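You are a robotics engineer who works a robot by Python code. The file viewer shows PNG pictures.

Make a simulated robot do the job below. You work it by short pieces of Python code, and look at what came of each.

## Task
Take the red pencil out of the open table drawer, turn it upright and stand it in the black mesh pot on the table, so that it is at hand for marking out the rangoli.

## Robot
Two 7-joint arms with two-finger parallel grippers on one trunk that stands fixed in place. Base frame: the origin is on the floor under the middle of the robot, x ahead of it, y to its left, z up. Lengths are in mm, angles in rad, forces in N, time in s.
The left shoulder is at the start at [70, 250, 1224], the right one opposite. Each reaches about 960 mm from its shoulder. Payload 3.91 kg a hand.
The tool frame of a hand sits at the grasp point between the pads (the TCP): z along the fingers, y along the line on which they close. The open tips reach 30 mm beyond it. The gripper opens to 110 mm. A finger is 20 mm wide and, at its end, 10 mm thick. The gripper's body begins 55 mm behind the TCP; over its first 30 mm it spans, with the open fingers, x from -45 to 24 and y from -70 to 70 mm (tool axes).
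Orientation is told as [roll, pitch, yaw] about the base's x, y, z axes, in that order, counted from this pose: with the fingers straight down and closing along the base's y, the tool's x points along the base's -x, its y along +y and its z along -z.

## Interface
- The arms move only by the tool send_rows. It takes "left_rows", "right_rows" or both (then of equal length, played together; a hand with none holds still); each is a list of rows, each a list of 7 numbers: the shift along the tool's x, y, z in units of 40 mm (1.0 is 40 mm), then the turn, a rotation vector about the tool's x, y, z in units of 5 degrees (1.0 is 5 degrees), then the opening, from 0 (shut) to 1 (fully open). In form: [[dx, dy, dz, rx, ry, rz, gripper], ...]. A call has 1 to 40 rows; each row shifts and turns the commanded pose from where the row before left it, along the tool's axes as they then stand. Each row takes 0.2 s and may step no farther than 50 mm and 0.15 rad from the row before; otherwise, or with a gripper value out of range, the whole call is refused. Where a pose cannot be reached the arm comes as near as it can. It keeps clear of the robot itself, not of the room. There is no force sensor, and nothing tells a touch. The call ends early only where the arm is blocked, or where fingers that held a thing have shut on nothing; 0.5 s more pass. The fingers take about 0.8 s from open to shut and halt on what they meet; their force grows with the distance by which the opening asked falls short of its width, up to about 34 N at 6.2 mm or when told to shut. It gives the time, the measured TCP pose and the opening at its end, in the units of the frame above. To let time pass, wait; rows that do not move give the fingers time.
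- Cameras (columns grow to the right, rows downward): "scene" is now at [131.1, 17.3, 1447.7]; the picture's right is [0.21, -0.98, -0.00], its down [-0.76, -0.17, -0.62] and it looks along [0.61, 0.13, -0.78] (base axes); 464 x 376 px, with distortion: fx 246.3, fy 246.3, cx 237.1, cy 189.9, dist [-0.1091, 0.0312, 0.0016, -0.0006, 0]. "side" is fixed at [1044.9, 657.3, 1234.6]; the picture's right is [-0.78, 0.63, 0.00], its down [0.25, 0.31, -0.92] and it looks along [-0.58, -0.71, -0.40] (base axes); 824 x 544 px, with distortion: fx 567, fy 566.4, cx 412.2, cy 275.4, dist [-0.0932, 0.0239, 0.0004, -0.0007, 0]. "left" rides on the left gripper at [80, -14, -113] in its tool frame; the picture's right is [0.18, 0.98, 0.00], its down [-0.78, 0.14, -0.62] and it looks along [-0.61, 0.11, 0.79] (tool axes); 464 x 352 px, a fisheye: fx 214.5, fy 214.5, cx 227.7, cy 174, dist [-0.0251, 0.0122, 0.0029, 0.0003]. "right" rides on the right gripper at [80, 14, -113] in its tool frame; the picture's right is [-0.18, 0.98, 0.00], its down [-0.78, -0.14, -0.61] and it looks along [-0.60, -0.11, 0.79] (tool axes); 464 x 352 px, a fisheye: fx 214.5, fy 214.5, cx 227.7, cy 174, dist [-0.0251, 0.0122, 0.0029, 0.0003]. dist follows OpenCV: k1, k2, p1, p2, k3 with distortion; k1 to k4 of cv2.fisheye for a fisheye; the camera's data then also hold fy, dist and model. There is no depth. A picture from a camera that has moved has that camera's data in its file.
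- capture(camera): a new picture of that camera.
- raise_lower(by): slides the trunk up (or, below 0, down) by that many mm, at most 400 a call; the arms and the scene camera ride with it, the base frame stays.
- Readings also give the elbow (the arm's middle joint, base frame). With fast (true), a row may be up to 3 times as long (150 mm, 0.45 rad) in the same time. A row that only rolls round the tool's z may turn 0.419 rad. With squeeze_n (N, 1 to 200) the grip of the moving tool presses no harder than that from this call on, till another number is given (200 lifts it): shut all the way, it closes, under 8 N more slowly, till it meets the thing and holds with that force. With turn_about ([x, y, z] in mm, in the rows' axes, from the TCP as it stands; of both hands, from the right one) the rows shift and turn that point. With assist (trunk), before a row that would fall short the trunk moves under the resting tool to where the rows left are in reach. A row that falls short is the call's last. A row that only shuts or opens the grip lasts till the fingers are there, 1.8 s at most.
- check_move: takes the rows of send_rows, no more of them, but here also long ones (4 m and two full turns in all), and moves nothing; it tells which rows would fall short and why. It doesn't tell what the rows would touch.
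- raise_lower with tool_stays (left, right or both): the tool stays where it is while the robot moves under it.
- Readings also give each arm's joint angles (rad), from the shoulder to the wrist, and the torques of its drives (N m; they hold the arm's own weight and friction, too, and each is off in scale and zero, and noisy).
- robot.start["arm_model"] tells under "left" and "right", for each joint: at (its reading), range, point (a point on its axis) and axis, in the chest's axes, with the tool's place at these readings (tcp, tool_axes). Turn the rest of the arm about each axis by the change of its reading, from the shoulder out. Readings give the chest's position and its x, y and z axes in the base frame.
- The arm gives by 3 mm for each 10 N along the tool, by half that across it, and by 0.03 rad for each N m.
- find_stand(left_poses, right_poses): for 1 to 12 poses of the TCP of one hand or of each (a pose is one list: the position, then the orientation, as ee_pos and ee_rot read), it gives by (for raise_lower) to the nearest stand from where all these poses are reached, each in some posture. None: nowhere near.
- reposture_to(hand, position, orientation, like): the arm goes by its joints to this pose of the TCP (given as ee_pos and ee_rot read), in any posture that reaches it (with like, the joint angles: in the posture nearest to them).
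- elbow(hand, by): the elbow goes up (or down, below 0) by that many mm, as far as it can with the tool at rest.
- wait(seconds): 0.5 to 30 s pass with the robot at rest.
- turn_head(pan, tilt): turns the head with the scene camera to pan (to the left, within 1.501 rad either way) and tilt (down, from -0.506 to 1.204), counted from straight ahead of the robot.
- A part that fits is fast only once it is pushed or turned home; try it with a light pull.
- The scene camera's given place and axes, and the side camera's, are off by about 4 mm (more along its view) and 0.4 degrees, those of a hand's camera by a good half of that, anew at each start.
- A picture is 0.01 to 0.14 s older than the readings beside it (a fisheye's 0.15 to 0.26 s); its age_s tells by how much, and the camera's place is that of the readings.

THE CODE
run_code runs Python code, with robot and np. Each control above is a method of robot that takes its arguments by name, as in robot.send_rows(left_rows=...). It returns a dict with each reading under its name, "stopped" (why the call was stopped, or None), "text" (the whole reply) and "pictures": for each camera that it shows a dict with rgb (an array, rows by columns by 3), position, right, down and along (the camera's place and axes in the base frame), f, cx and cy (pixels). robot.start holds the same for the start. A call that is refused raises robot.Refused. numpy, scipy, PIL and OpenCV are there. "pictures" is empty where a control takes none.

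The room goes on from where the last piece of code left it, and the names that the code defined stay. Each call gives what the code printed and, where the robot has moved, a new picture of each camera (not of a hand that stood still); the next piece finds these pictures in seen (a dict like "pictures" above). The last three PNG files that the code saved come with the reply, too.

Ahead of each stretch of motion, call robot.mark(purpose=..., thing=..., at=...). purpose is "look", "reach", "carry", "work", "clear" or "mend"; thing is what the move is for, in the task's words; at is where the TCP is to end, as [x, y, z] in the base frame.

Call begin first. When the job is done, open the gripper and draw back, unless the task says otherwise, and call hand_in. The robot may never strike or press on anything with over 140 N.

Request:
begin()

```text
The code runs in /workdir/runs/start0.
time_s: 0.0
left_ee_pos: [584.2, 371.8, 1082.8]
left_ee_rot: [0.001, 0.001, 0.001]
left_width: 109.9
left_joint angles: [1.326, 1.018, -1.105, 1.744, -1.658, 1.841, -2.459]
left_joint torques: [16.29, 4.57, 10.88, 0.83, 0.13, -0.06, -0.15]
left_elbow: [291.4, 581.2, 1177.5]
right_ee_pos: [669.3, -179.6, 1082.8]
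right_ee_rot: [-0.002, 0.0, -0.002]
right_width: 110.0
right_joint angles: [1.304, 0.489, -1.002, 1.463, 1.264, -1.967, 0.841]
right_joint torques: [24.86, 4.02, 9.63, 2.4, -0.15, -0.03, 0.14]
right_elbow: [420.9, -422.2, 1138.7]
trunk travel left (down, up): [-659.0, 281.0]
chest position: [4.8, 1.4, 1225.0]
chest axes: [[1.0, -0.0002, -0.0043], [0.0002, 1.0, -0.0008], [0.0043, 0.0008, 1.0]]
head pan, tilt: [0.213, 0.894]
at 0 s; pictures: scene, right, left, side
```

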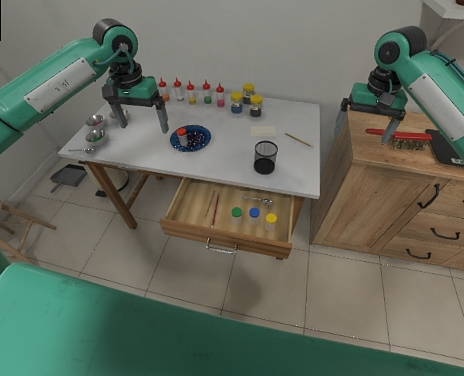

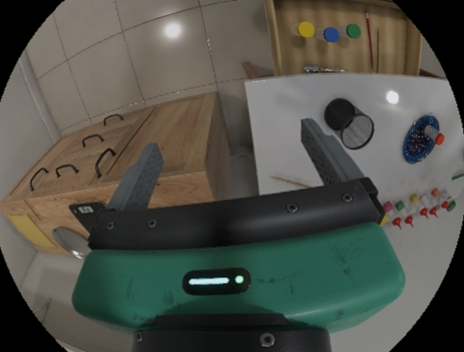

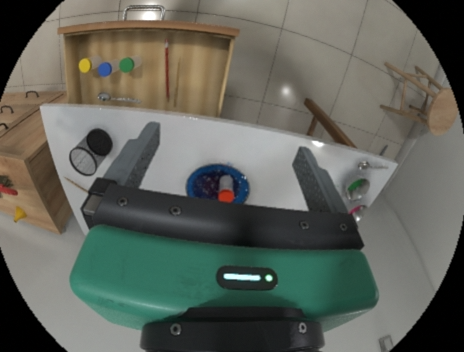

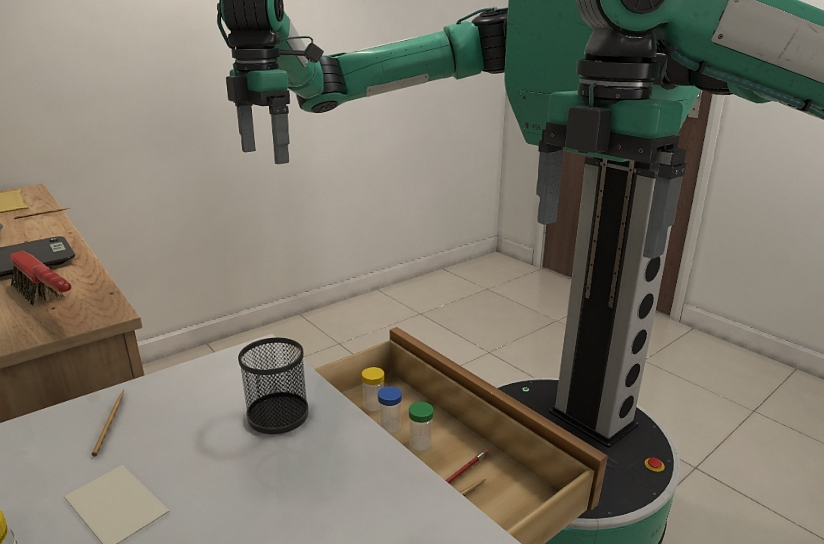

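```python
import cv2, numpy as np
from PIL import Image
S=robot.start
print(S.keys())
for k,p in S['pictures'].items():
    print(k,{a:(b if a!='rgb' else b.shape) for a,b in p.items()})
print(S['arm_model'])
def crop(p,box,s,name):
    im=Image.fromarray(p['rgb']).crop(box)
    im=im.resize((im.width*s,im.height*s),Image.BICUBIC); im.save(name)
P=S['pictures']
crop(P['scene'],(150,120,330,270),6,'a.png')
crop(P['left'],(50,0,250,180),6,'b.png')
crop(P['side'],(220,310,620,544),3,'c.png')
```

```text
dict_keys(['stopped', 'text', 'time_s', 'left_ee_pos', 'left_ee_rot', 'left_width', 'left_joint angles', 'left_joint torques', 'left_elbow', 'right_ee_pos', 'right_ee_rot', 'right_width', 'right_joint angles', 'right_joint torques', 'right_elbow', 'trunk travel left (down, up)', 'chest position', 'chest axes', 'head pan, tilt', 'pictures', 'arm_model'])
scene {'position': array([ 131.1,   17.3, 1447.7]), 'right': array([ 2.114e-01, -9.774e-01, -1.000e-04]), 'down': array([-0.7646, -0.1653, -0.6229]), 'along': array([ 0.6088,  0.1318, -0.7823]), 'f': 246.3, 'cx': 237.1, 'cy': 189.9, 'fy': 246.3, 'dist': array([-0.1091,  0.0312,  0.0016, -0.0006,  0.    ]), 'model': 'radial', 'age_s': 0.042, 'rgb': (376, 464, 3)}
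right {'position': array([ 587.5, -163.9, 1197.5]), 'right': array([ 0.1769,  0.9842, -0.0022]), 'down': array([ 0.7765, -0.1382,  0.6148]), 'along': array([ 0.6049, -0.1104, -0.7887]), 'f': 214.5, 'cx': 227.7, 'cy': 174.0, 'fy': 214.5, 'dist': array([-0.0251,  0.0122,  0.0029,  0.0003]), 'model': 'fisheye', 'age_s': 0.211, 'rgb': (352, 464, 3)}
left {'position': array([ 504. ,  358.5, 1196. ]), 'right': array([-1.777e-01,  9.841e-01, -2.000e-04]), 'down': array([0.7766, 0.1404, 0.6142]), 'along': array([ 0.6044,  0.109 , -0.7892]), 'f': 214.5, 'cx': 227.7, 'cy': 174.0, 'fy': 214.5, 'dist': array([-0.0251,  0.0122,  0.0029,  0.0003]), 'model': 'fisheye', 'age_s': 0.197, 'rgb': (352, 464, 3)}
side {'position': array([1044.9,  657.3, 1234.6]), 'right': array([-0.7769,  0.6296,  0.    ]), 'down': array([ 0.2528,  0.312 , -0.9158]), 'along': array([-0.5766, -0.7115, -0.4016]), 'f': 567.0, 'cx': 412.2, 'cy': 275.4, 'fy': 566.4, 'dist': array([-0.0932,  0.0239,  0.0004, -0.0007,  0.    ]), 'model': 'radial', 'age_s': 0.032, 'rgb': (544, 824, 3)}
{'left': {'at': [1.32593, 1.01805, -1.10444, 1.74323, -1.65841, 1.84167, -2.45865], 'range': [[-1.15192, 2.96706], [-0.40143, 2.56563], [-2.56563, 2.56563], [0.03491, 2.51327], [-2.86234, 2.86234], [-2.00713, 2.00713], [-3.00197, 3.00197]], 'point': [[64.8, 173.5, 0.7], [64.8, 249.1, 0.8], [126.0, 351.2, -14.1], [285.6, 580.2, -43.9], [386.8, 523.3, -13.2], [574.4, 370.3, 55.4], [574.8, 370.4, 0.4]], 'axis': [[0.0, -1.0, -0.0008], [0.2384, -0.0008, 0.9712], [-0.5098, -0.8512, 0.1245], [0.1587, -0.2353, -0.9589], [-0.7455, 0.6081, -0.2726], [0.6309, 0.7758, 0.0054], [-0.0074, -0.0008, 1.0]], 'slides': [False, False, False, False, False, False, False], 'tcp': [575.8, 370.5, -134.6], 'tool_axes': [[-1.0, -0.0001, -0.0074], [-0.0001, 1.0,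 0.0008], [0.0074, 0.0008, -1.0]]}, 'right': {'at': [1.30359, 0.48939, -1.00199, 1.46189, 1.26292, -1.96629, 0.84107], 'range': [[-1.15192, 2.96706], [-0.40143, 2.56563], [-2.56563, 2.56563], [0.03491, 2.51327], [-2.86234, 2.86234], [-2.00713, 2.00713], [-3.00197, 3.00197]], 'point': [[64.8, -175.3, 0.5], [64.8, -250.9, 0.4], [167.1, -307.3, -27.1], [416.2, -424.0, -83.1], [504.4, -353.6, -42.4], [658.4, -180.5, 55.8], [658.8, -180.5, 0.8]], 'axis': [[0.0, -1.0, -0.0008], [-0.2599, 0.0007, -0.9656], [0.8523, -0.4699, -0.2297], [-0.0255, -0.4761, 0.879], [0.612, 0.6879, 0.3903], [0.7456, -0.6664, 0.0055], [0.0078, 0.0005, -1.0]], 'slides': [False, False, False, False, False, False, False], 'tcp': [659.9, -180.4, -134.2], 'tool_axes': [[-1.0, -0.0003, -0.0078], [-0.0003, 1.0, 0.0005], [0.0078, 0.0005, -1.0]]}}
at 0 s; pictures: a.png, b.png, c.png
```

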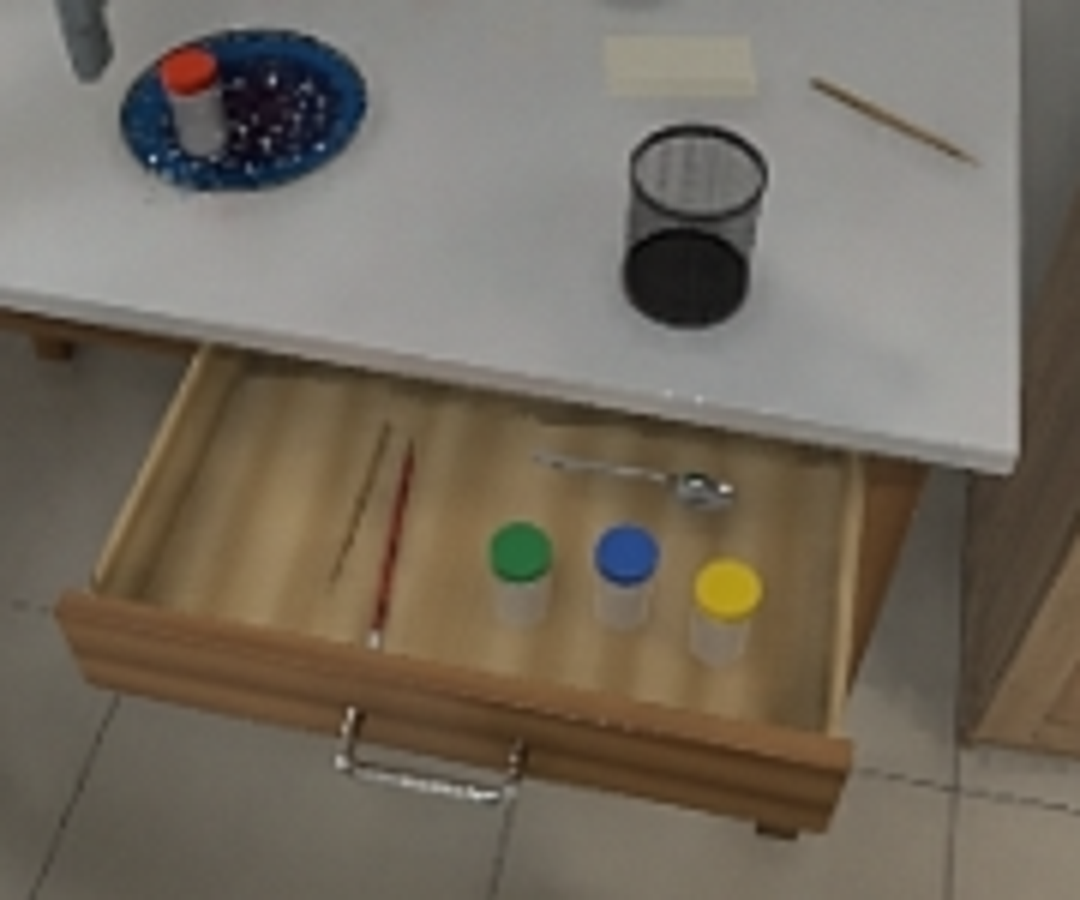

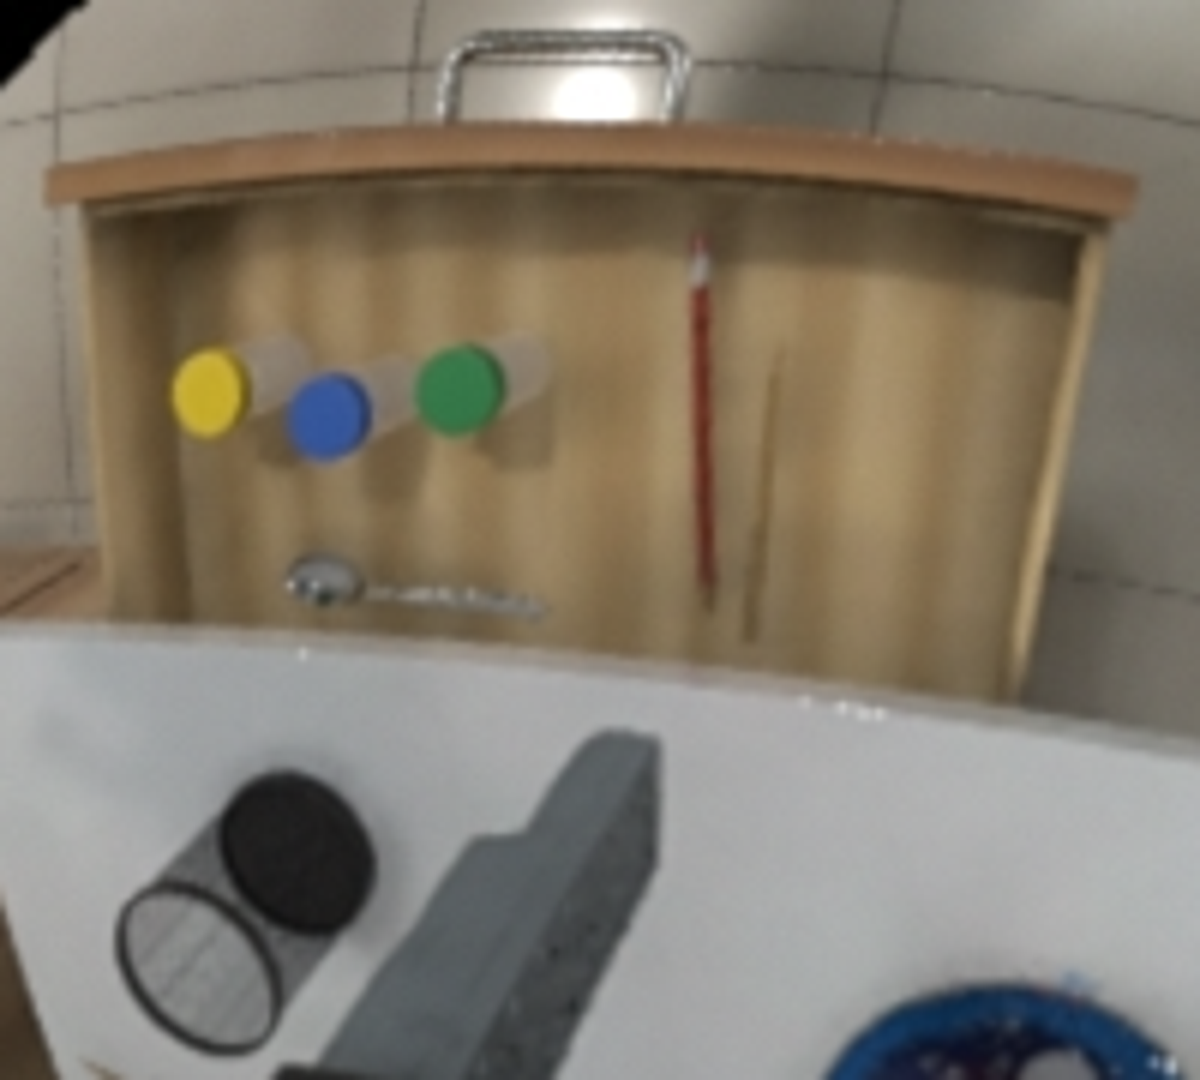

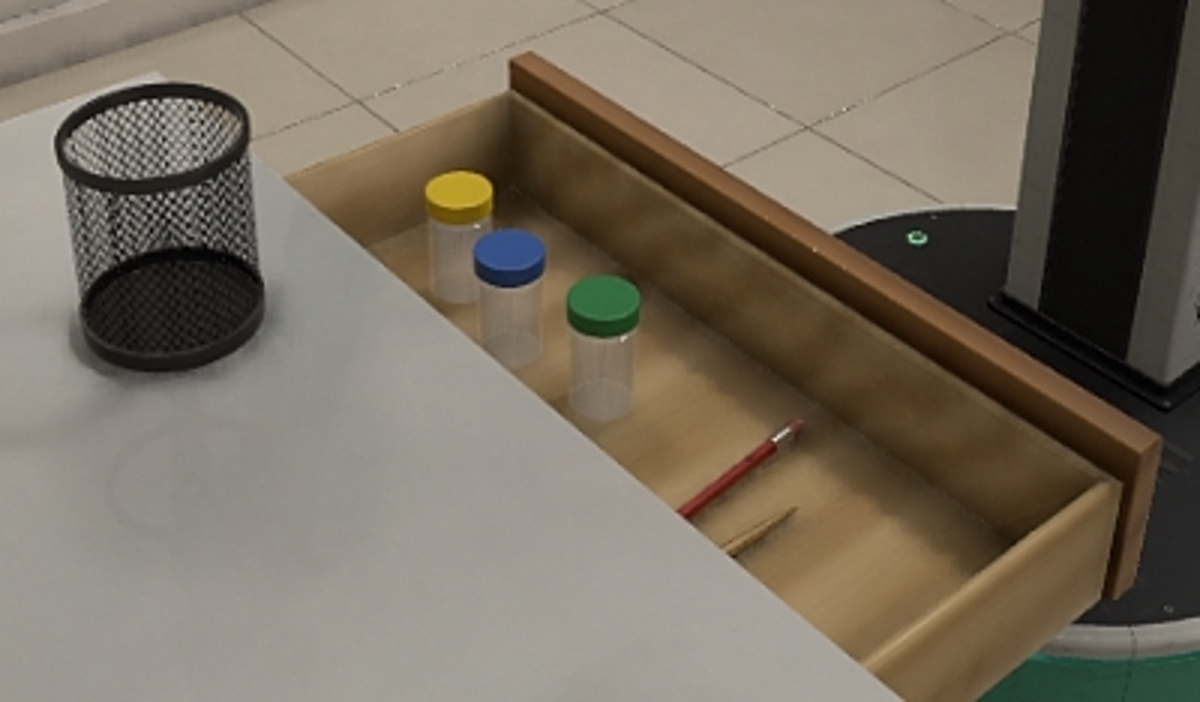

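```python
def ray(p,u,v):
    K=np.array([[p['f'],0,p['cx']],[0,p.get('fy',p['f']),p['cy']],[0,0,1.]])
    pt=np.array([[[u,v]]],float)
    if p['model']=='fisheye':
        x,y=cv2.fisheye.undistortPoints(pt,K,np.array(p['dist'],float))[0,0]
    else:
        x,y=cv2.undistortPointsIter(pt,K,np.array(p['dist'],float),None,None,(3,100,1e-9))[0,0]
    d=x*p['right']+y*p['down']+p['along']
    return np.array(p['position'],float),d/np.linalg.norm(d)
def proj(p,X):
    X=np.atleast_2d(np.array(X,float))-p['position']
    C=np.stack([X@p['right'],X@p['down'],X@p['along']],1)
    K=np.array([[p['f'],0,p['cx']],[0,p.get('fy',p['f']),p['cy']],[0,0,1.]])
    if p['model']=='fisheye':
        return cv2.fisheye.projectPoints(C[None],np.zeros(3),np.zeros(3),K,np.array(p['dist'],float))[0][0]
    return cv2.projectPoints(C,np.zeros(3),np.zeros(3),K,np.array(p['dist'],float))[0][:,0]
def tri(obs):
    A=np.zeros((3,3));b=np.zeros(3);R=[]
    for p,u,v in obs:
        o,d=ray(p,u,v);M=np.eye(3)-np.outer(d,d);A+=M;b+=M@o;R.append((o,M))
    X=np.linalg.solve(A,b)
    return X.round(1),[round(float(np.linalg.norm(M@(X-o))),1) for o,M in R]
def onz(p,u,v,z):
    o,d=ray(p,u,v);return (o+d*(z-o[2])/d[2]).round(1)
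def gcrop(p,box,s,name,step=10,pts=None):
    im=Image.fromarray(p['rgb']).crop(box)
    a=np.array(im.resize((im.width*s,im.height*s),Image.BICUBIC))
    for u in range((box[0]//step+1)*step,box[2],step):
        x=int((u-box[0]+.5)*s); cv2.line(a,(x,0),(x,10),(255,255,0),1); cv2.putText(a,str(u),(x-12,22),0,.4,(255,255,0),1)
    for v in range((box[1]//step+1)*step,box[3],step):
        y=int((v-box[1]+.5)*s); cv2.line(a,(0,y),(10,y),(255,255,0),1); cv2.putText(a,str(v),(12,y+4),0,.4,(255,255,0),1)
    if pts is not None:
        for u,v in proj(p,pts):
            cv2.circle(a,(int((u-box[0]+.5)*s),int((v-box[1]+.5)*s)),2,(0,255,255),-1)
    Image.fromarray(a).save(name)
gcrop(P['right'],(260,0,440,160),6,'a.png')
gcrop(P['side'],(420,430,520,510),10,'b.png')
gcrop(P['scene'],(190,180,250,240),16,'c.png')
```

```text
at 0 s; pictures: a.png, b.png, c.png
```

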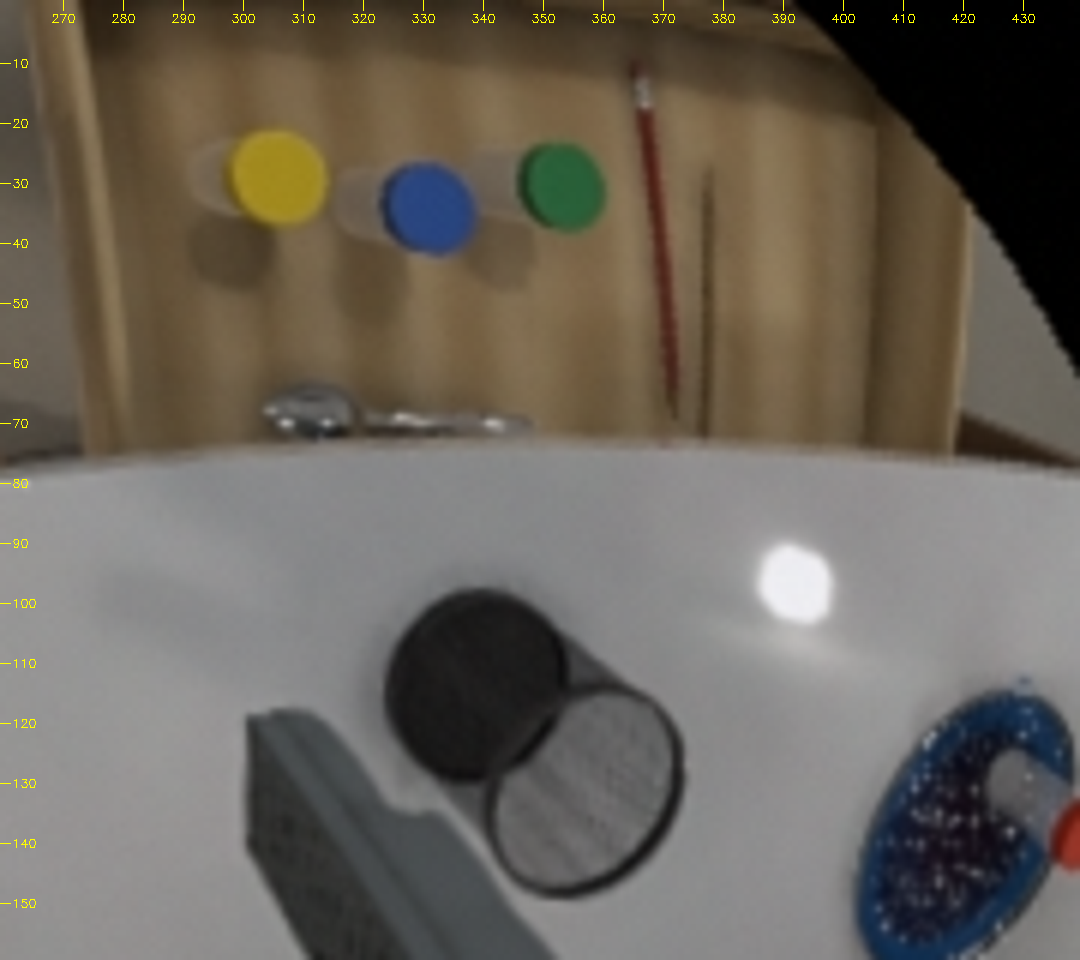

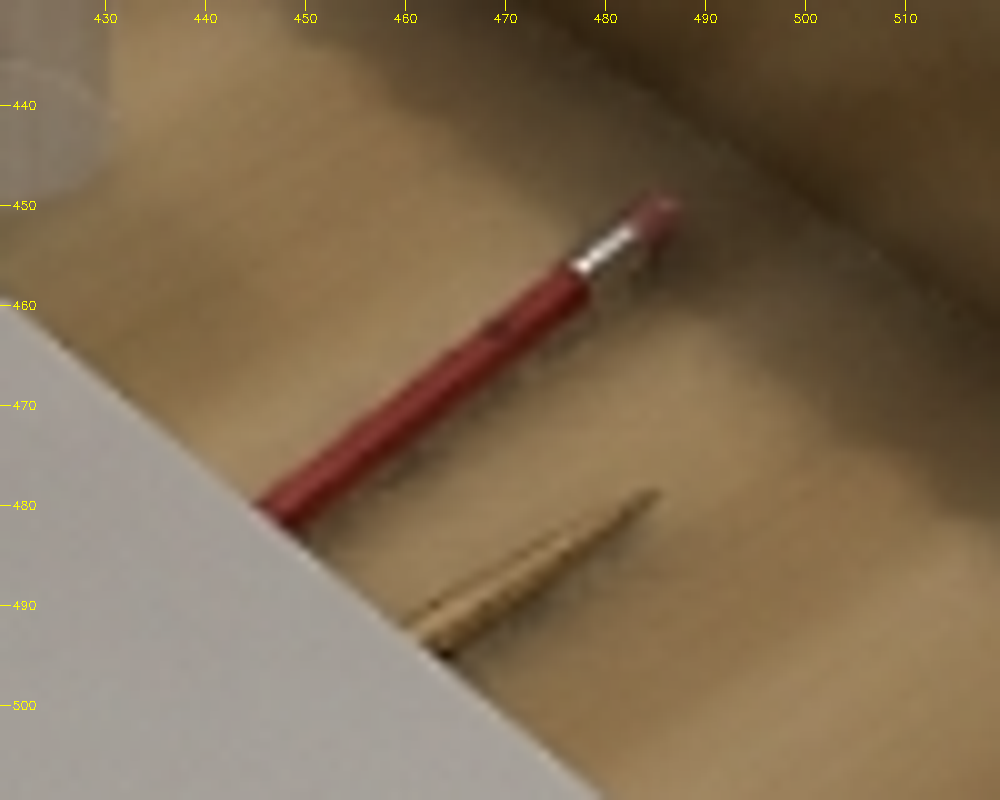

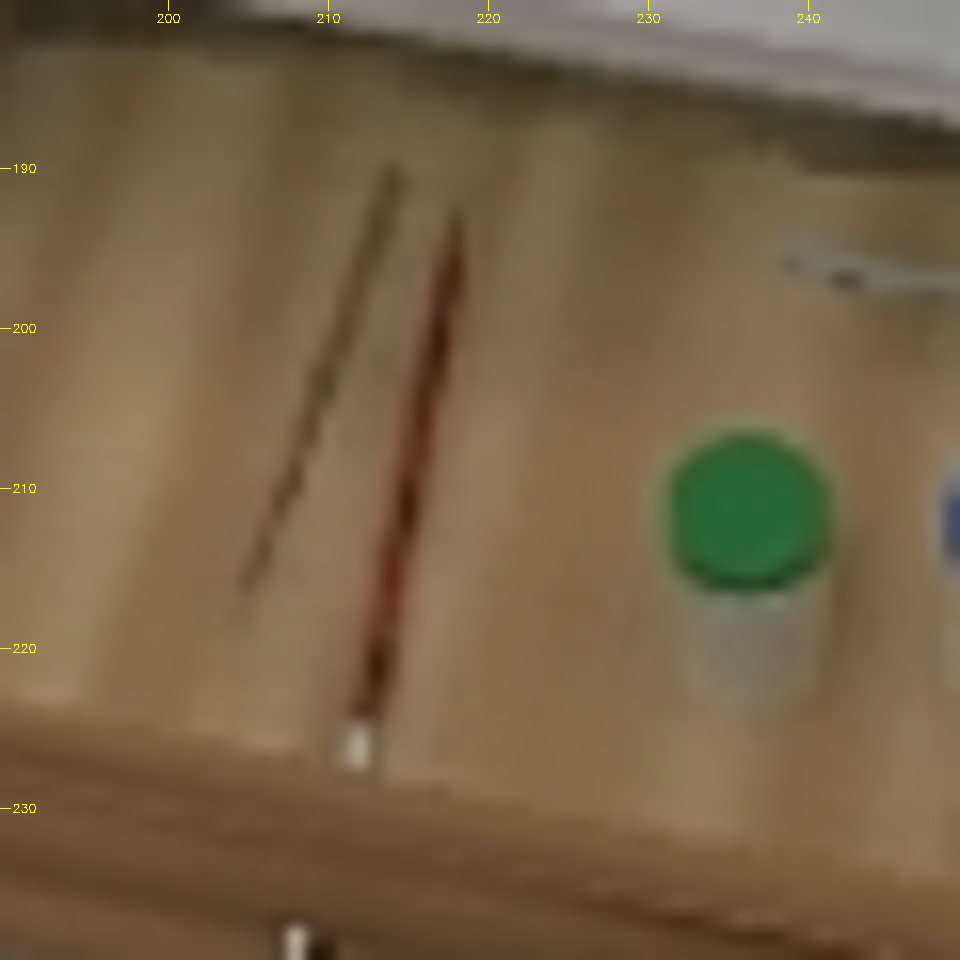

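```python
sc,L,Rr,sd=P['scene'],P['left'],P['right'],P['side']
fl=lambda x,y:(L,50+x/6-.5,y/6-.5)
fs=lambda x,y:(sc,150+x/6-.5,120+y/6-.5)
fr=lambda x,y:(Rr,260+x/6-.5,y/6-.5)
fd=lambda x,y:(sd,220+x/3-.5,310+y/3-.5)
print('ferrule start',tri([fl(701,287),(sc,212.2,224.5),fr(645,108),(sd,477.5,457.3)]))
print('eraser end',tri([fl(699,230),fr(635,60),(sd,486.7,450.2)]))
print('tip',tri([fl(708,612),(sc,218.2,192.3),fr(676,422)]))
print('stick pt',tri([fl(781,345),(sc,204.5,218),fr(709,160),(sd,485.7,478.5)]))
print('stick end',tri([fl(749,641),(sc,214.2,189.8)]))
print('green',tri([fl(458,390),fs(521,549),fr(565,187),fd(604,297)]))
print('blue',tri([fl(326,418),fs(627,551),fr(431,208),fd(510,248)]))
print('yellow',tri([fl(208,393),fs(729,586),fr(280,178),fd(459,188)]))
print('pot top',tri([fl(200,968),fs(699,172),fr(585,790),fd(153,132)]))
print('pot bottom',tri([fl(298,852),fs(686,276),fr(476,686),fd(173,305)]))
print('front panel R top outer',tri([fl(47,172),fs(852,742),fd(529,51)]))
print('front panel L top',tri([fl(1138,180),fs(57,603),fd(1160,438)]))
print('table corner',tri([(L,40,104),fs(1017,457),(Rr,245.5,80.5),fd(158,72)]))
```

```text
ferrule start (array([559.1, 211.3, 657.4]), [4.6, 9.1, 5.9, 2.4])
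eraser end (array([532.9, 209.7, 653.1]), [1.0, 2.9, 3.5])
tip (array([706.4, 226.6, 662.1]), [6.7, 8.4, 2.5])
stick pt (array([580.7, 248.3, 656.5]), [3.9, 9.5, 6.6, 2.8])
stick end (array([723.1, 246.4, 653.4]), [6.5, 6.5])
green (array([598.7, 128.5, 715.8]), [5.5, 8.8, 5.1, 1.6])
blue (array([610.4,  66.6, 716.2]), [5.1, 8.4, 5.2, 1.6])
yellow (array([598.5,   4.6, 716.5]), [5.5, 8.6, 4.9, 1.7])
pot top (array([794.2,  62. , 852.5]), [6.4, 8.5, 4.7, 1.7])
pot bottom (array([794.6,  62. , 762.7]), [5.9, 8.5, 4.8, 1.7])
front panel R top outer (array([497.4, -70. , 736.7]), [9.6, 12.9, 3.7])
front panel L top (array([496.4, 375.7, 734.2]), [6.3, 7.9, 1.9])
table corner (array([ 696.7, -150.3,  754.9]), [6.7, 9.7, 5.4, 2.5])
at 0 s; pictures: none, as the robot has not moved
```

```python
from scipy.spatial.transform import Rotation as Rot
R0=np.diag([-1.,1,-1])
def Rof(rpy): return Rot.from_euler('xyz',rpy).as_matrix()@R0
def rpyof(R): return Rot.from_matrix(R@R0.T).as_euler('xyz')
def tips(st,h):
    p=np.array(st[h+'_ee_pos']);R=Rof(st[h+'_ee_rot']);w=st[h+'_width']/2
    return np.array([p+R@[x,s*(w+t),30] for s in(-1,1) for t in(0,10) for x in(-10,10)])
T=np.vstack([tips(S,'left'),tips(S,'right')])
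gcrop(sd,(510,80,710,280),5,'a.png',pts=T)
gcrop(sd,(210,50,330,180),8,'b.png',pts=T)
gcrop(sc,(90,60,420,160),4,'c.png',pts=T)
```

```text
at 0 s; pictures: a.png, b.png, c.png
```

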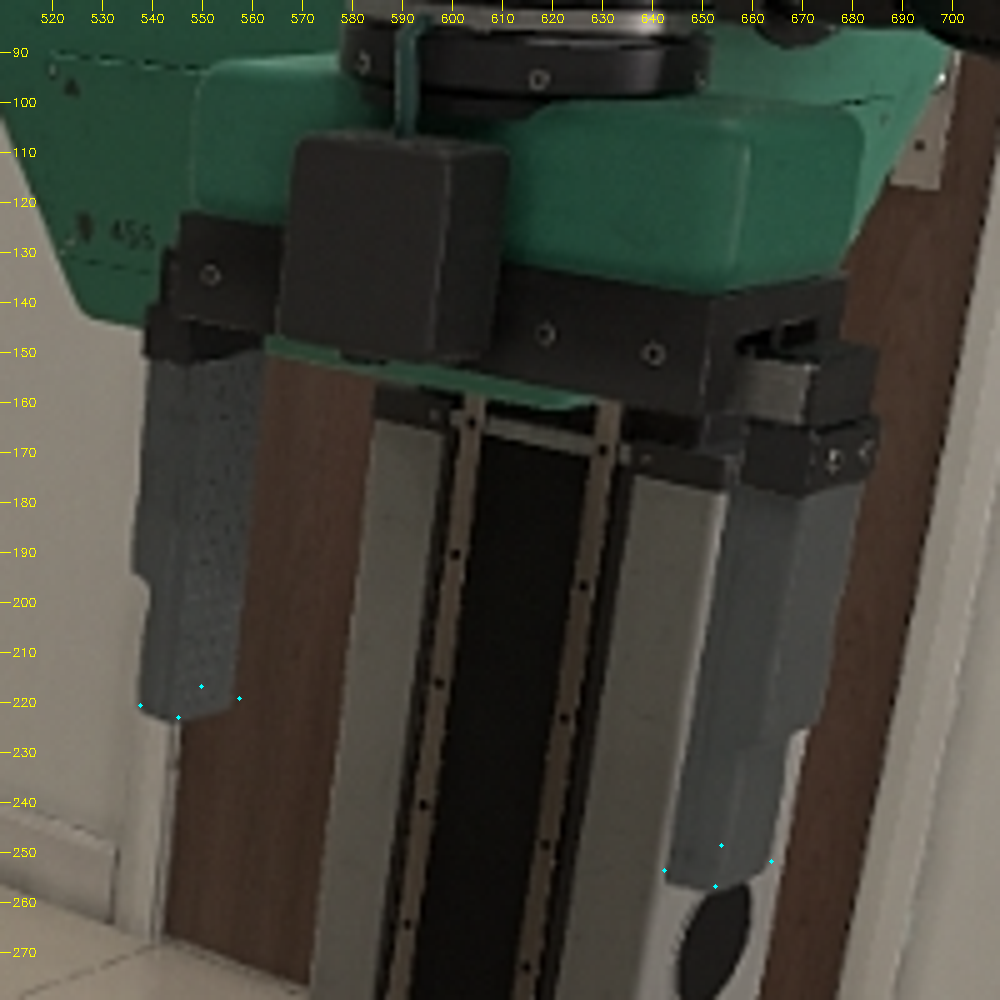

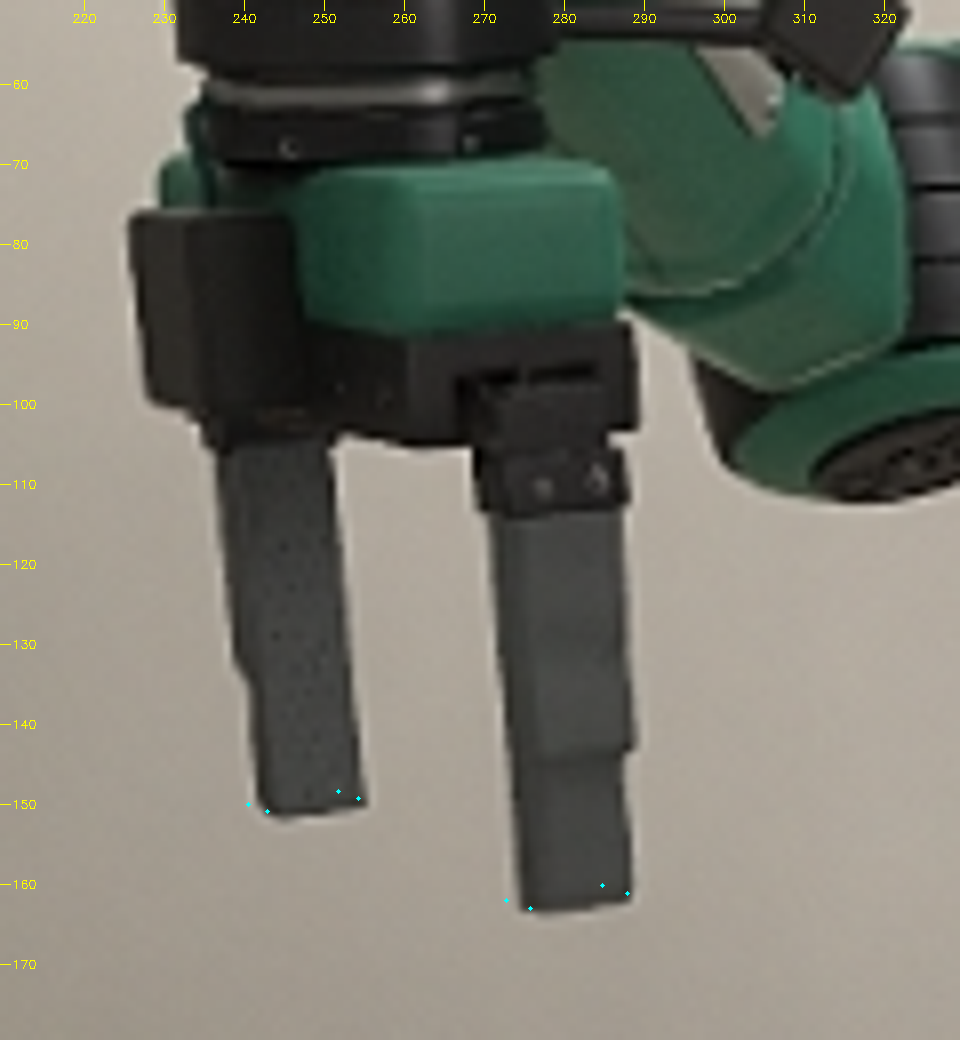

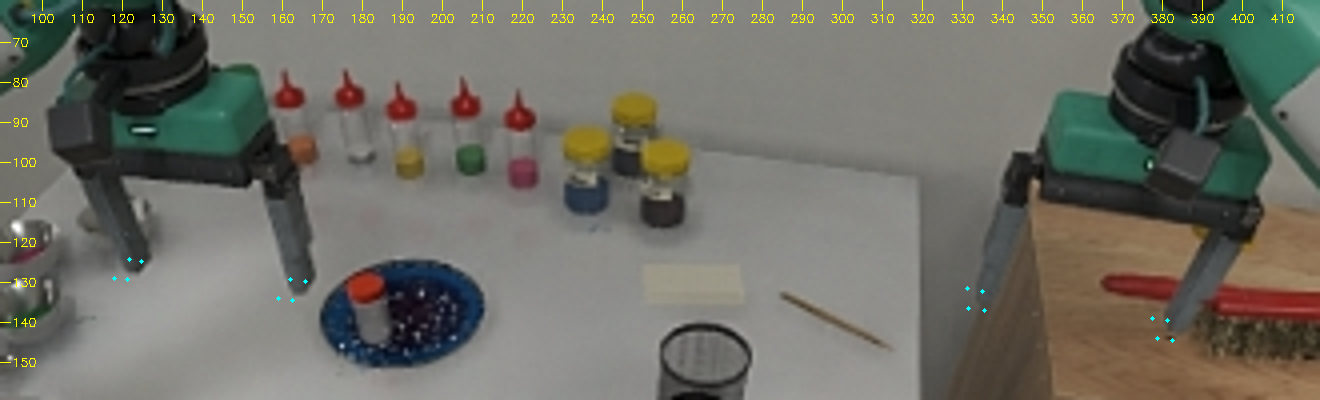

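```python
from scipy.optimize import least_squares
for k in P: P[k]['name']=k
OBS={
'ferrule':[fl(701,287),(sc,212.2,224.5),fr(645,108),(sd,477.5,457.3)],
'eraser':[fl(699,230),fr(635,60),(sd,486.7,450.2)],
'tip':[fl(708,612),(sc,218.2,192.3),fr(676,422)],
'stickpt':[fl(781,345),(sc,204.5,218),fr(709,160),(sd,485.7,478.5)],
'stickend':[fl(749,641),(sc,214.2,189.8)],
'green':[fl(458,390),fs(521,549),fr(565,187),fd(604,297)],
'blue':[fl(326,418),fs(627,551),fr(431,208),fd(510,248)],
'yellow':[fl(208,393),fs(729,586),fr(280,178),fd(459,188)],
'pottop':[fl(200,968),fs(699,172),fr(585,790),fd(153,132)],
'potbot':[fl(298,852),fs(686,276),fr(476,686),fd(173,305)],
'panelL':[fl(1138,180),fs(57,603),fd(1160,438)],
'corner':[(L,40,104),fs(1017,457),(Rr,245.5,80.5),fd(158,72)],
'redlid':[(L,226,196),fs(189,68),(Rr,440,139)],
}
KN=[]
def addk(p,X,du,dv):
    u,v=proj(p,X)[0];KN.append((p,X,u+du,v+dv))
addk(sd,T[0:4].mean(0),0,.8);addk(sd,T[4:8].mean(0),.2,.8);addk(sd,T[8:12].mean(0),1.1,.8);addk(sd,T[12:].mean(0),1.1,.8)
addk(sc,T[0:4].mean(0),2.5,-1.7);addk(sc,T[4:8].mean(0),2.5,-1.7);addk(sc,T[12:].mean(0),3.2,-1.7);addk(sc,T[8:12].mean(0),2.7,-1.7)
def adj(p,x):
    # x: offsets in the camera's own axes (mm, rad)
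    q=dict(p);B=np.stack([p['right'],p['down'],p['along']],1)
    q['position']=p['position']+B@x[:3];B2=B@Rot.from_rotvec(x[3:]).as_matrix()
    q['right'],q['down'],q['along']=B2.T;return q
names=['scene','side','left','right']
sig={'scene':[4,4,6]+[.007]*3,'side':[4,4,6]+[.007]*3,'left':[2,2,3]+[.004]*3,'right':[2,2,3]+[.004]*3}
def bundle():
    keys=list(OBS)
    x0=np.concatenate([np.zeros(24)]+[tri(OBS[k])[0] for k in keys])
    def res(x):
        c={n:x[6*i:6*i+6]*sig[n] for i,n in enumerate(names)};r=list(x[:24])
        for j,k in enumerate(keys):
            for p,u,v in OBS[k]: r+=list((proj(adj(p,c[p['name']]),x[24+3*j:27+3*j])[0]-[u,v])/.5)
        for p,X,u,v in KN: r+=list((proj(adj(p,c[p['name']]),X)[0]-[u,v])/.7)
        return np.array(r)
    s=least_squares(res,x0,loss='soft_l1');x=s.x
    C={n:x[6*i:6*i+6]*sig[n] for i,n in enumerate(names)}
    sdv=np.sqrt(np.diag(np.linalg.inv(s.jac.T@s.jac)))
    X={k:x[24+3*j:27+3*j] for j,k in enumerate(keys)}
    for n in C: print(n,C[n].round(4))
    for j,k in enumerate(keys): print(k,X[k].round(1),sdv[24+3*j:27+3*j].round(1))
    print('rms',np.sqrt(np.mean(s.fun[24:]**2)))
    return C,X
np.set_printoptions(suppress=True,linewidth=150)
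C,X=bundle()
def A(p,n=None): return adj(p,C[n or p['name']])
th=np.linspace(0,2*np.pi,24,endpoint=False)
ring=lambda c,r:np.stack([c[0]+r*np.cos(th),c[1]+r*np.sin(th),c[2]+0*th],1)
gcrop(A(sd),(225,325,325,445),8,'a.png',pts=np.vstack([ring(X['pottop'],41),ring(X['potbot'],41)]))
gcrop(A(L),(100,100,360,230),4,'b.png',pts=T[:8])
```

```text
scene [-2.3074  3.0183 -0.3287 -0.0017 -0.0063 -0.0009]
side [ 0.7193  3.5219  0.9063  0.0062 -0.0007 -0.0053]
left [-1.0091  2.1291 -3.3326 -0.0026 -0.0014 -0.0047]
right [-0.4605  3.8811  0.9905 -0.0025 -0.0006  0.0005]
ferrule [558.6 212.  658.3] [1.8 1.3 2. ]
eraser [535.2 208.3 656.7] [1.9 1.4 2.1]
tip [708.5 228.5 659.1] [2.5 1.6 3. ]
stickpt [579.9 249.4 657.1] [1.9 1.4 2. ]
stickend [718.7 248.5 658.9] [3.3 1.7 5.5]
green [598.8 129.2 717. ] [1.6 1.2 1.6]
blue [610.6  67.2 717.6] [1.6 1.3 1.6]
yellow [598.9   5.3 718. ] [1.6 1.4 1.7]
pottop [794.8  63.1 853.9] [1.4 1.4 1.2]
potbot [795.1  63.1 764.1] [1.6 1.4 1.4]
panelL [493.2 376.2 735.4] [1.9 1.3 1.9]
corner [ 697.7 -148.9  756.8] [1.8 1.8 1.6]
redlid [860.5 417.  824.4] [3.  2.1 3. ]
rms 0.4554310749216089
at 0 s; pictures: a.png, b.png
```

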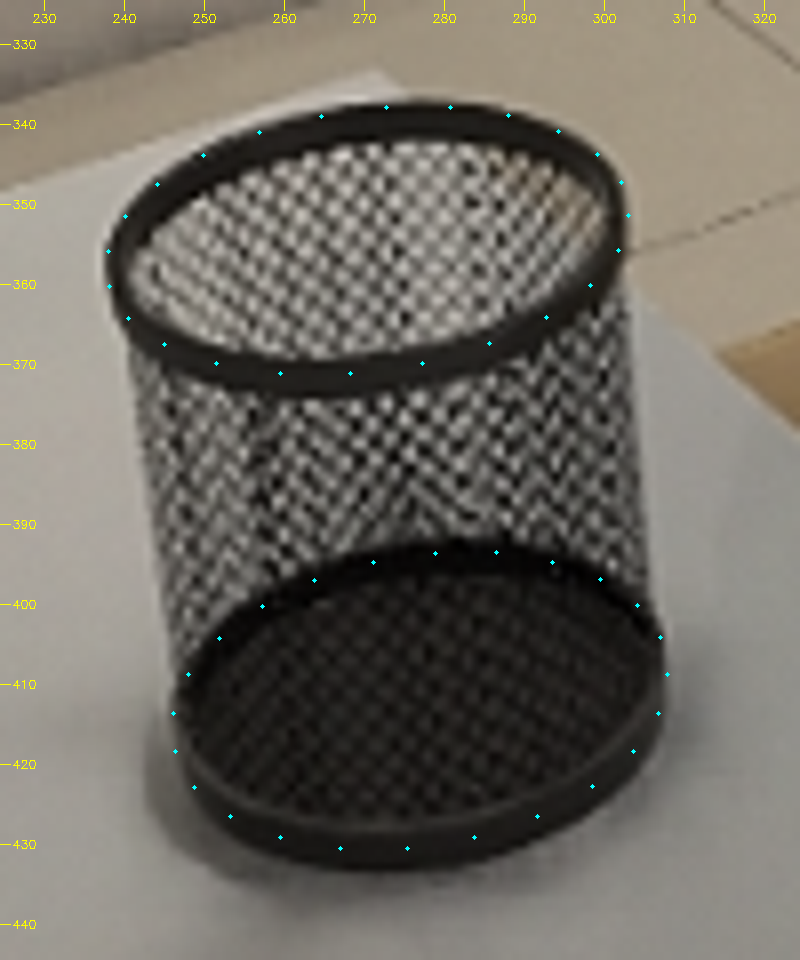

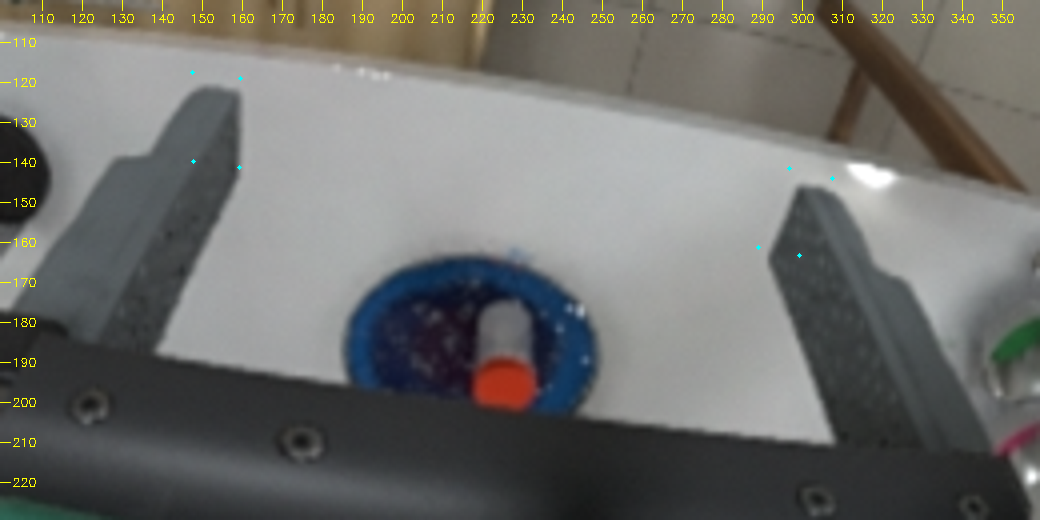

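```python
KN+= [(L,T[1],159.5,121.5),(L,T[0],159.5,143.3),(L,T[5],299.5,145.3),(L,T[4],291.7,164.5)]
KN+= [(Rr,T[13],300.7,118.4),(Rr,T[12],300.7,140.8)]
C,X=bundle()
from scipy.spatial.transform import Slerp
def rows_from(p,R,poses):
    rows=[]
    for q,Q,g in poses:
        rows.append([float(v) for v in list(R.T@(q-p)/40)+list(np.degrees(Rot.from_matrix(R.T@Q).as_rotvec())/5)+[g]]);p,R=q,Q
    return rows
def sl(Ra,Rb,t): return Ra@Rot.from_rotvec(t*Rot.from_matrix(Ra.T@Rb).as_rotvec()).as_matrix()
ax=X['tip']-X['eraser'];print(np.linalg.norm(ax));ax[2]=0;ax/=np.linalg.norm(ax);yaw=np.arctan2(ax[1],ax[0]);print(yaw)
G=X['eraser']+ax*45
Rg=Rof([0,0,yaw])
def Rfin(az,lean):
    z=np.array([np.cos(az)*np.cos(lean),np.sin(az)*np.cos(lean),-np.sin(lean)])
    x=np.array([np.cos(az)*np.sin(lean),np.sin(az)*np.sin(lean),np.cos(lean)])
    return np.stack([x,np.cross(z,x),z],1)
p0=np.array(S['left_ee_pos']);Rs=Rof(S['left_ee_rot'])
for azd in(-110,-90,-70,-50):
    Rf=Rfin(np.radians(azd),0)
    pe=np.array([795,63,762+130])-Rf[:,2]*26
    up=np.array([G[0],G[1],860])
    poses=[(np.array([G[0],G[1],760]),Rg,.3),(np.array([G[0],G[1],685]),Rg,.3),(up,Rg,.3)]
    top=pe+[0,0,125]
    for t in np.linspace(0,1,7)[1:]: poses.append((up+(top-up)*t,sl(Rg,Rf,t),.3))
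    poses.append((pe,Rf,.3));poses.append((pe-Rf[:,2]*100,Rf,.3))
    r=robot.check_move(left_rows=rows_from(p0,Rs,poses));print(azd,r)
```

```text
scene [-3.6691  1.2756 -1.1755 -0.0054 -0.0033 -0.0013]
side [ 2.2158  2.6638  1.8314  0.005  -0.0029 -0.0043]
left [-1.5955 -0.3168 -0.9485 -0.0021 -0.0042 -0.0062]
right [-3.2724  3.0468  2.5214 -0.0017  0.0009  0.0007]
ferrule [557.9 210.3 656.7] [1.5 1.2 1.9]
eraser [534.4 206.6 655.1] [1.5 1.2 2. ]
tip [707.5 226.5 657.9] [2.2 1.4 2.9]
stickpt [579.1 247.7 655.5] [1.6 1.3 1.9]
stickend [717.5 246.5 658. ] [3.1 1.6 5.5]
green [598.1 127.4 715.6] [1.2 1.1 1.5]
blue [609.9  65.3 716.1] [1.2 1.1 1.5]
yellow [598.3   3.4 716.5] [1.2 1.2 1.5]
pottop [794.   61.  852.7] [1.  1.2 1.1]
potbot [794.4  61.1 762.7] [1.2 1.3 1.3]
panelL [492.5 374.8 734.2] [1.4 1.  1.8]
corner [ 697.2 -151.   755.6] [1.4 1.6 1.6]
redlid [859.  414.8 822.9] [2.9 1.7 2.9]
rms 0.5420753872115526
174.21469498842293
0.11471957964590213
-110 {'stopped': None, 'text': 'left hand would fall short: row 8, 9, 10, 11 (row 8: joint 4 at its end (1 is at the shoulder); short by 47.0 mm and 0.279 rad; no clear posture reaches the last pose from here; with assist the robot looks for a place from which the rows are in reach)', 'left hand would fall short': 'row 8, 9, 10, 11 (row 8: joint 4 at its end (1 is at the shoulder); short by 47.0 mm and 0.279 rad; no clear posture reaches the last pose from here; with assist the robot looks for a place from which the rows are in reach)', 'pictures': {}}
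-90 {'stopped': None, 'text': 'left hand would fall short: row 10, 11 (row 10: joint 4 at its end (1 is at the shoulder); short by 63.0 mm and 0.0 rad; the last pose is in reach with the trunk moved by -100.0 mm; with assist the robot looks for a place from which the rows are in reach)', 'left hand would fall short': 'row 10, 11 (row 10: joint 4 at its end (1 is at the shoulder); short by 63.0 mm and 0.0 rad; the last pose is in reach with the trunk moved by -100.0 mm; with assist the robot looks for a place from which the rows are in reach)', 'pictures': {}}
-70 {'stopped': None, 'text': 'every row is in reach', 'every row is in reach': '', 'pictures': {}}
-50 {'stopped': None, 'text': 'every row is in reach', 'every row is in reach': '', 'pictures': {}}
at 0 s; pictures: scene, side
```

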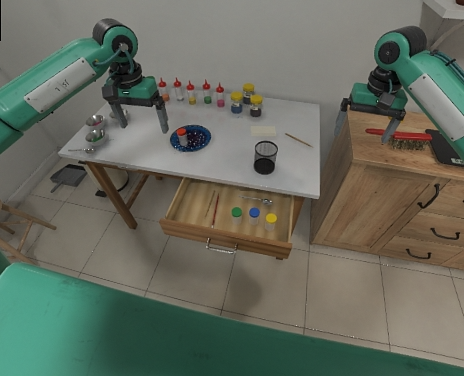

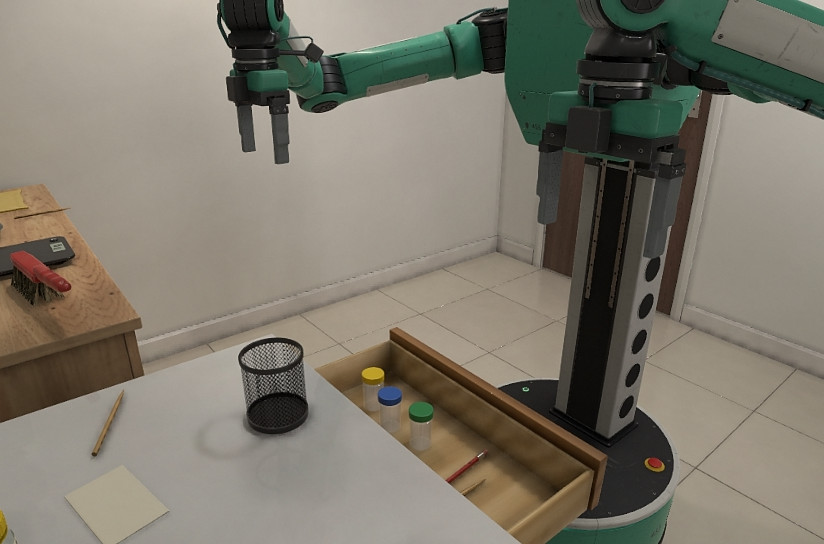

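```python
def bez(pts,t):
    pts=[np.array(p,float) for p in pts]
    while len(pts)>1: pts=[a+(b-a)*t for a,b in zip(pts,pts[1:])]
    return pts[0]
ease=lambda t:t*t*(3-2*t)
def show(r):
    for k in('stopped','time_s','left_ee_pos','left_ee_rot','left_width','left_joint angles','left_joint torques','left_elbow','chest position'): print(k,r.get(k))
def cur(r): return np.array(r['left_ee_pos'],float),Rof(r['left_ee_rot'])
G=X['eraser']+ax*44
pre=np.array([G[0],G[1],728.])
n=15;poses=[]
for i in range(1,n+1):
    t=ease(i/n)
    poses.append((bez([p0,[pre[0],pre[1]+20,950],[pre[0],pre[1],850],pre],t),sl(Rs,Rg,min(1,t*1.3)),1-(1-.28)*min(1,i/9)))
rows=rows_from(p0,Rs,poses);print(max(np.linalg.norm(r[:3])*40 for r in rows))
robot.mark(purpose='reach',thing='red pencil',at=[float(G[0]),float(G[1]),684.])
r1=robot.send_rows(left_rows=rows);show(r1);print(pre,r1['pictures'].keys())
```

```text
39.05889949595803
stopped None
time_s 4.0
left_ee_pos [579.8, 209.3, 730.6]
left_ee_rot [0.002, -0.002, 0.109]
left_width 31.0
left_joint angles [0.906, 0.639, -1.375, 1.508, -2.096, 1.328, -2.152]
left_joint torques [18.0, 6.2, 8.98, 3.91, 0.32, 0.0, -0.1]
left_elbow [332.6, 474.5, 1022.3]
chest position [5.6, 0.7, 1223.3]
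[578.15500658 211.63310529 728.        ] dict_keys([])
at 4 s; pictures: scene, left, side
```

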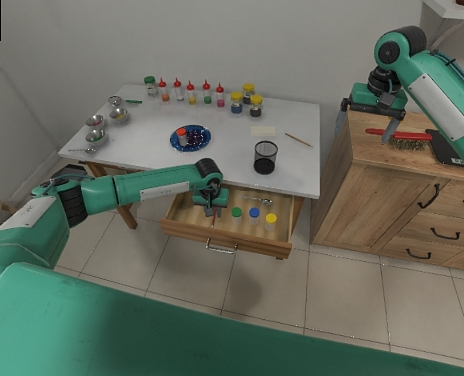

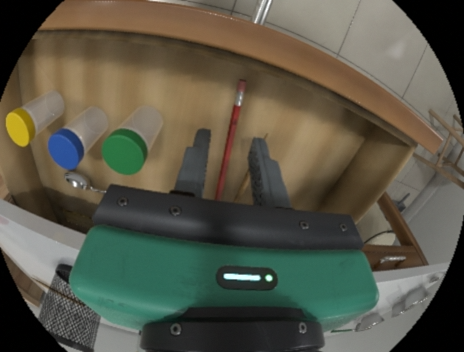

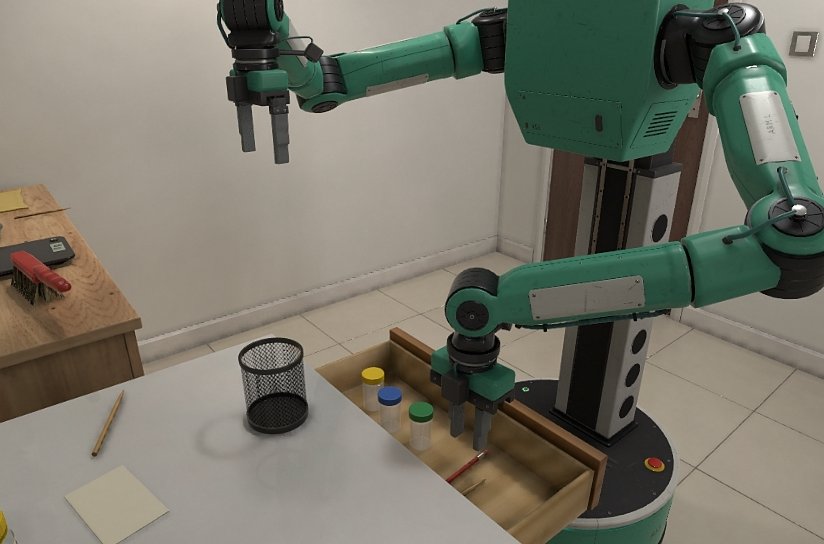

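```python
P1={k:dict(v,name=k) for k,v in seen.items()}
c=robot.capture(camera='left');print(c.keys());print(c['text'])
T1=tips(r1,'left')
pen=np.array([X['eraser'],X['ferrule'],G,X['stickpt'],X['green'],X['blue'],X['yellow']])
gcrop(A(P1['left']),(170,65,310,205),7,'a.png',pts=np.vstack([T1[[0,1,4,5]],pen]))
gcrop(A(P1['side']),(400,385,520,505),8,'b.png',pts=np.vstack([T1,pen]))
gcrop(A(P1['left']),(0,80,170,200),6,'c.png',pts=pen)
```

```text
dict_keys(['stopped', 'text', 'taken', 'pictures'])
taken
at 4 s; pictures: a.png, b.png, c.png
```

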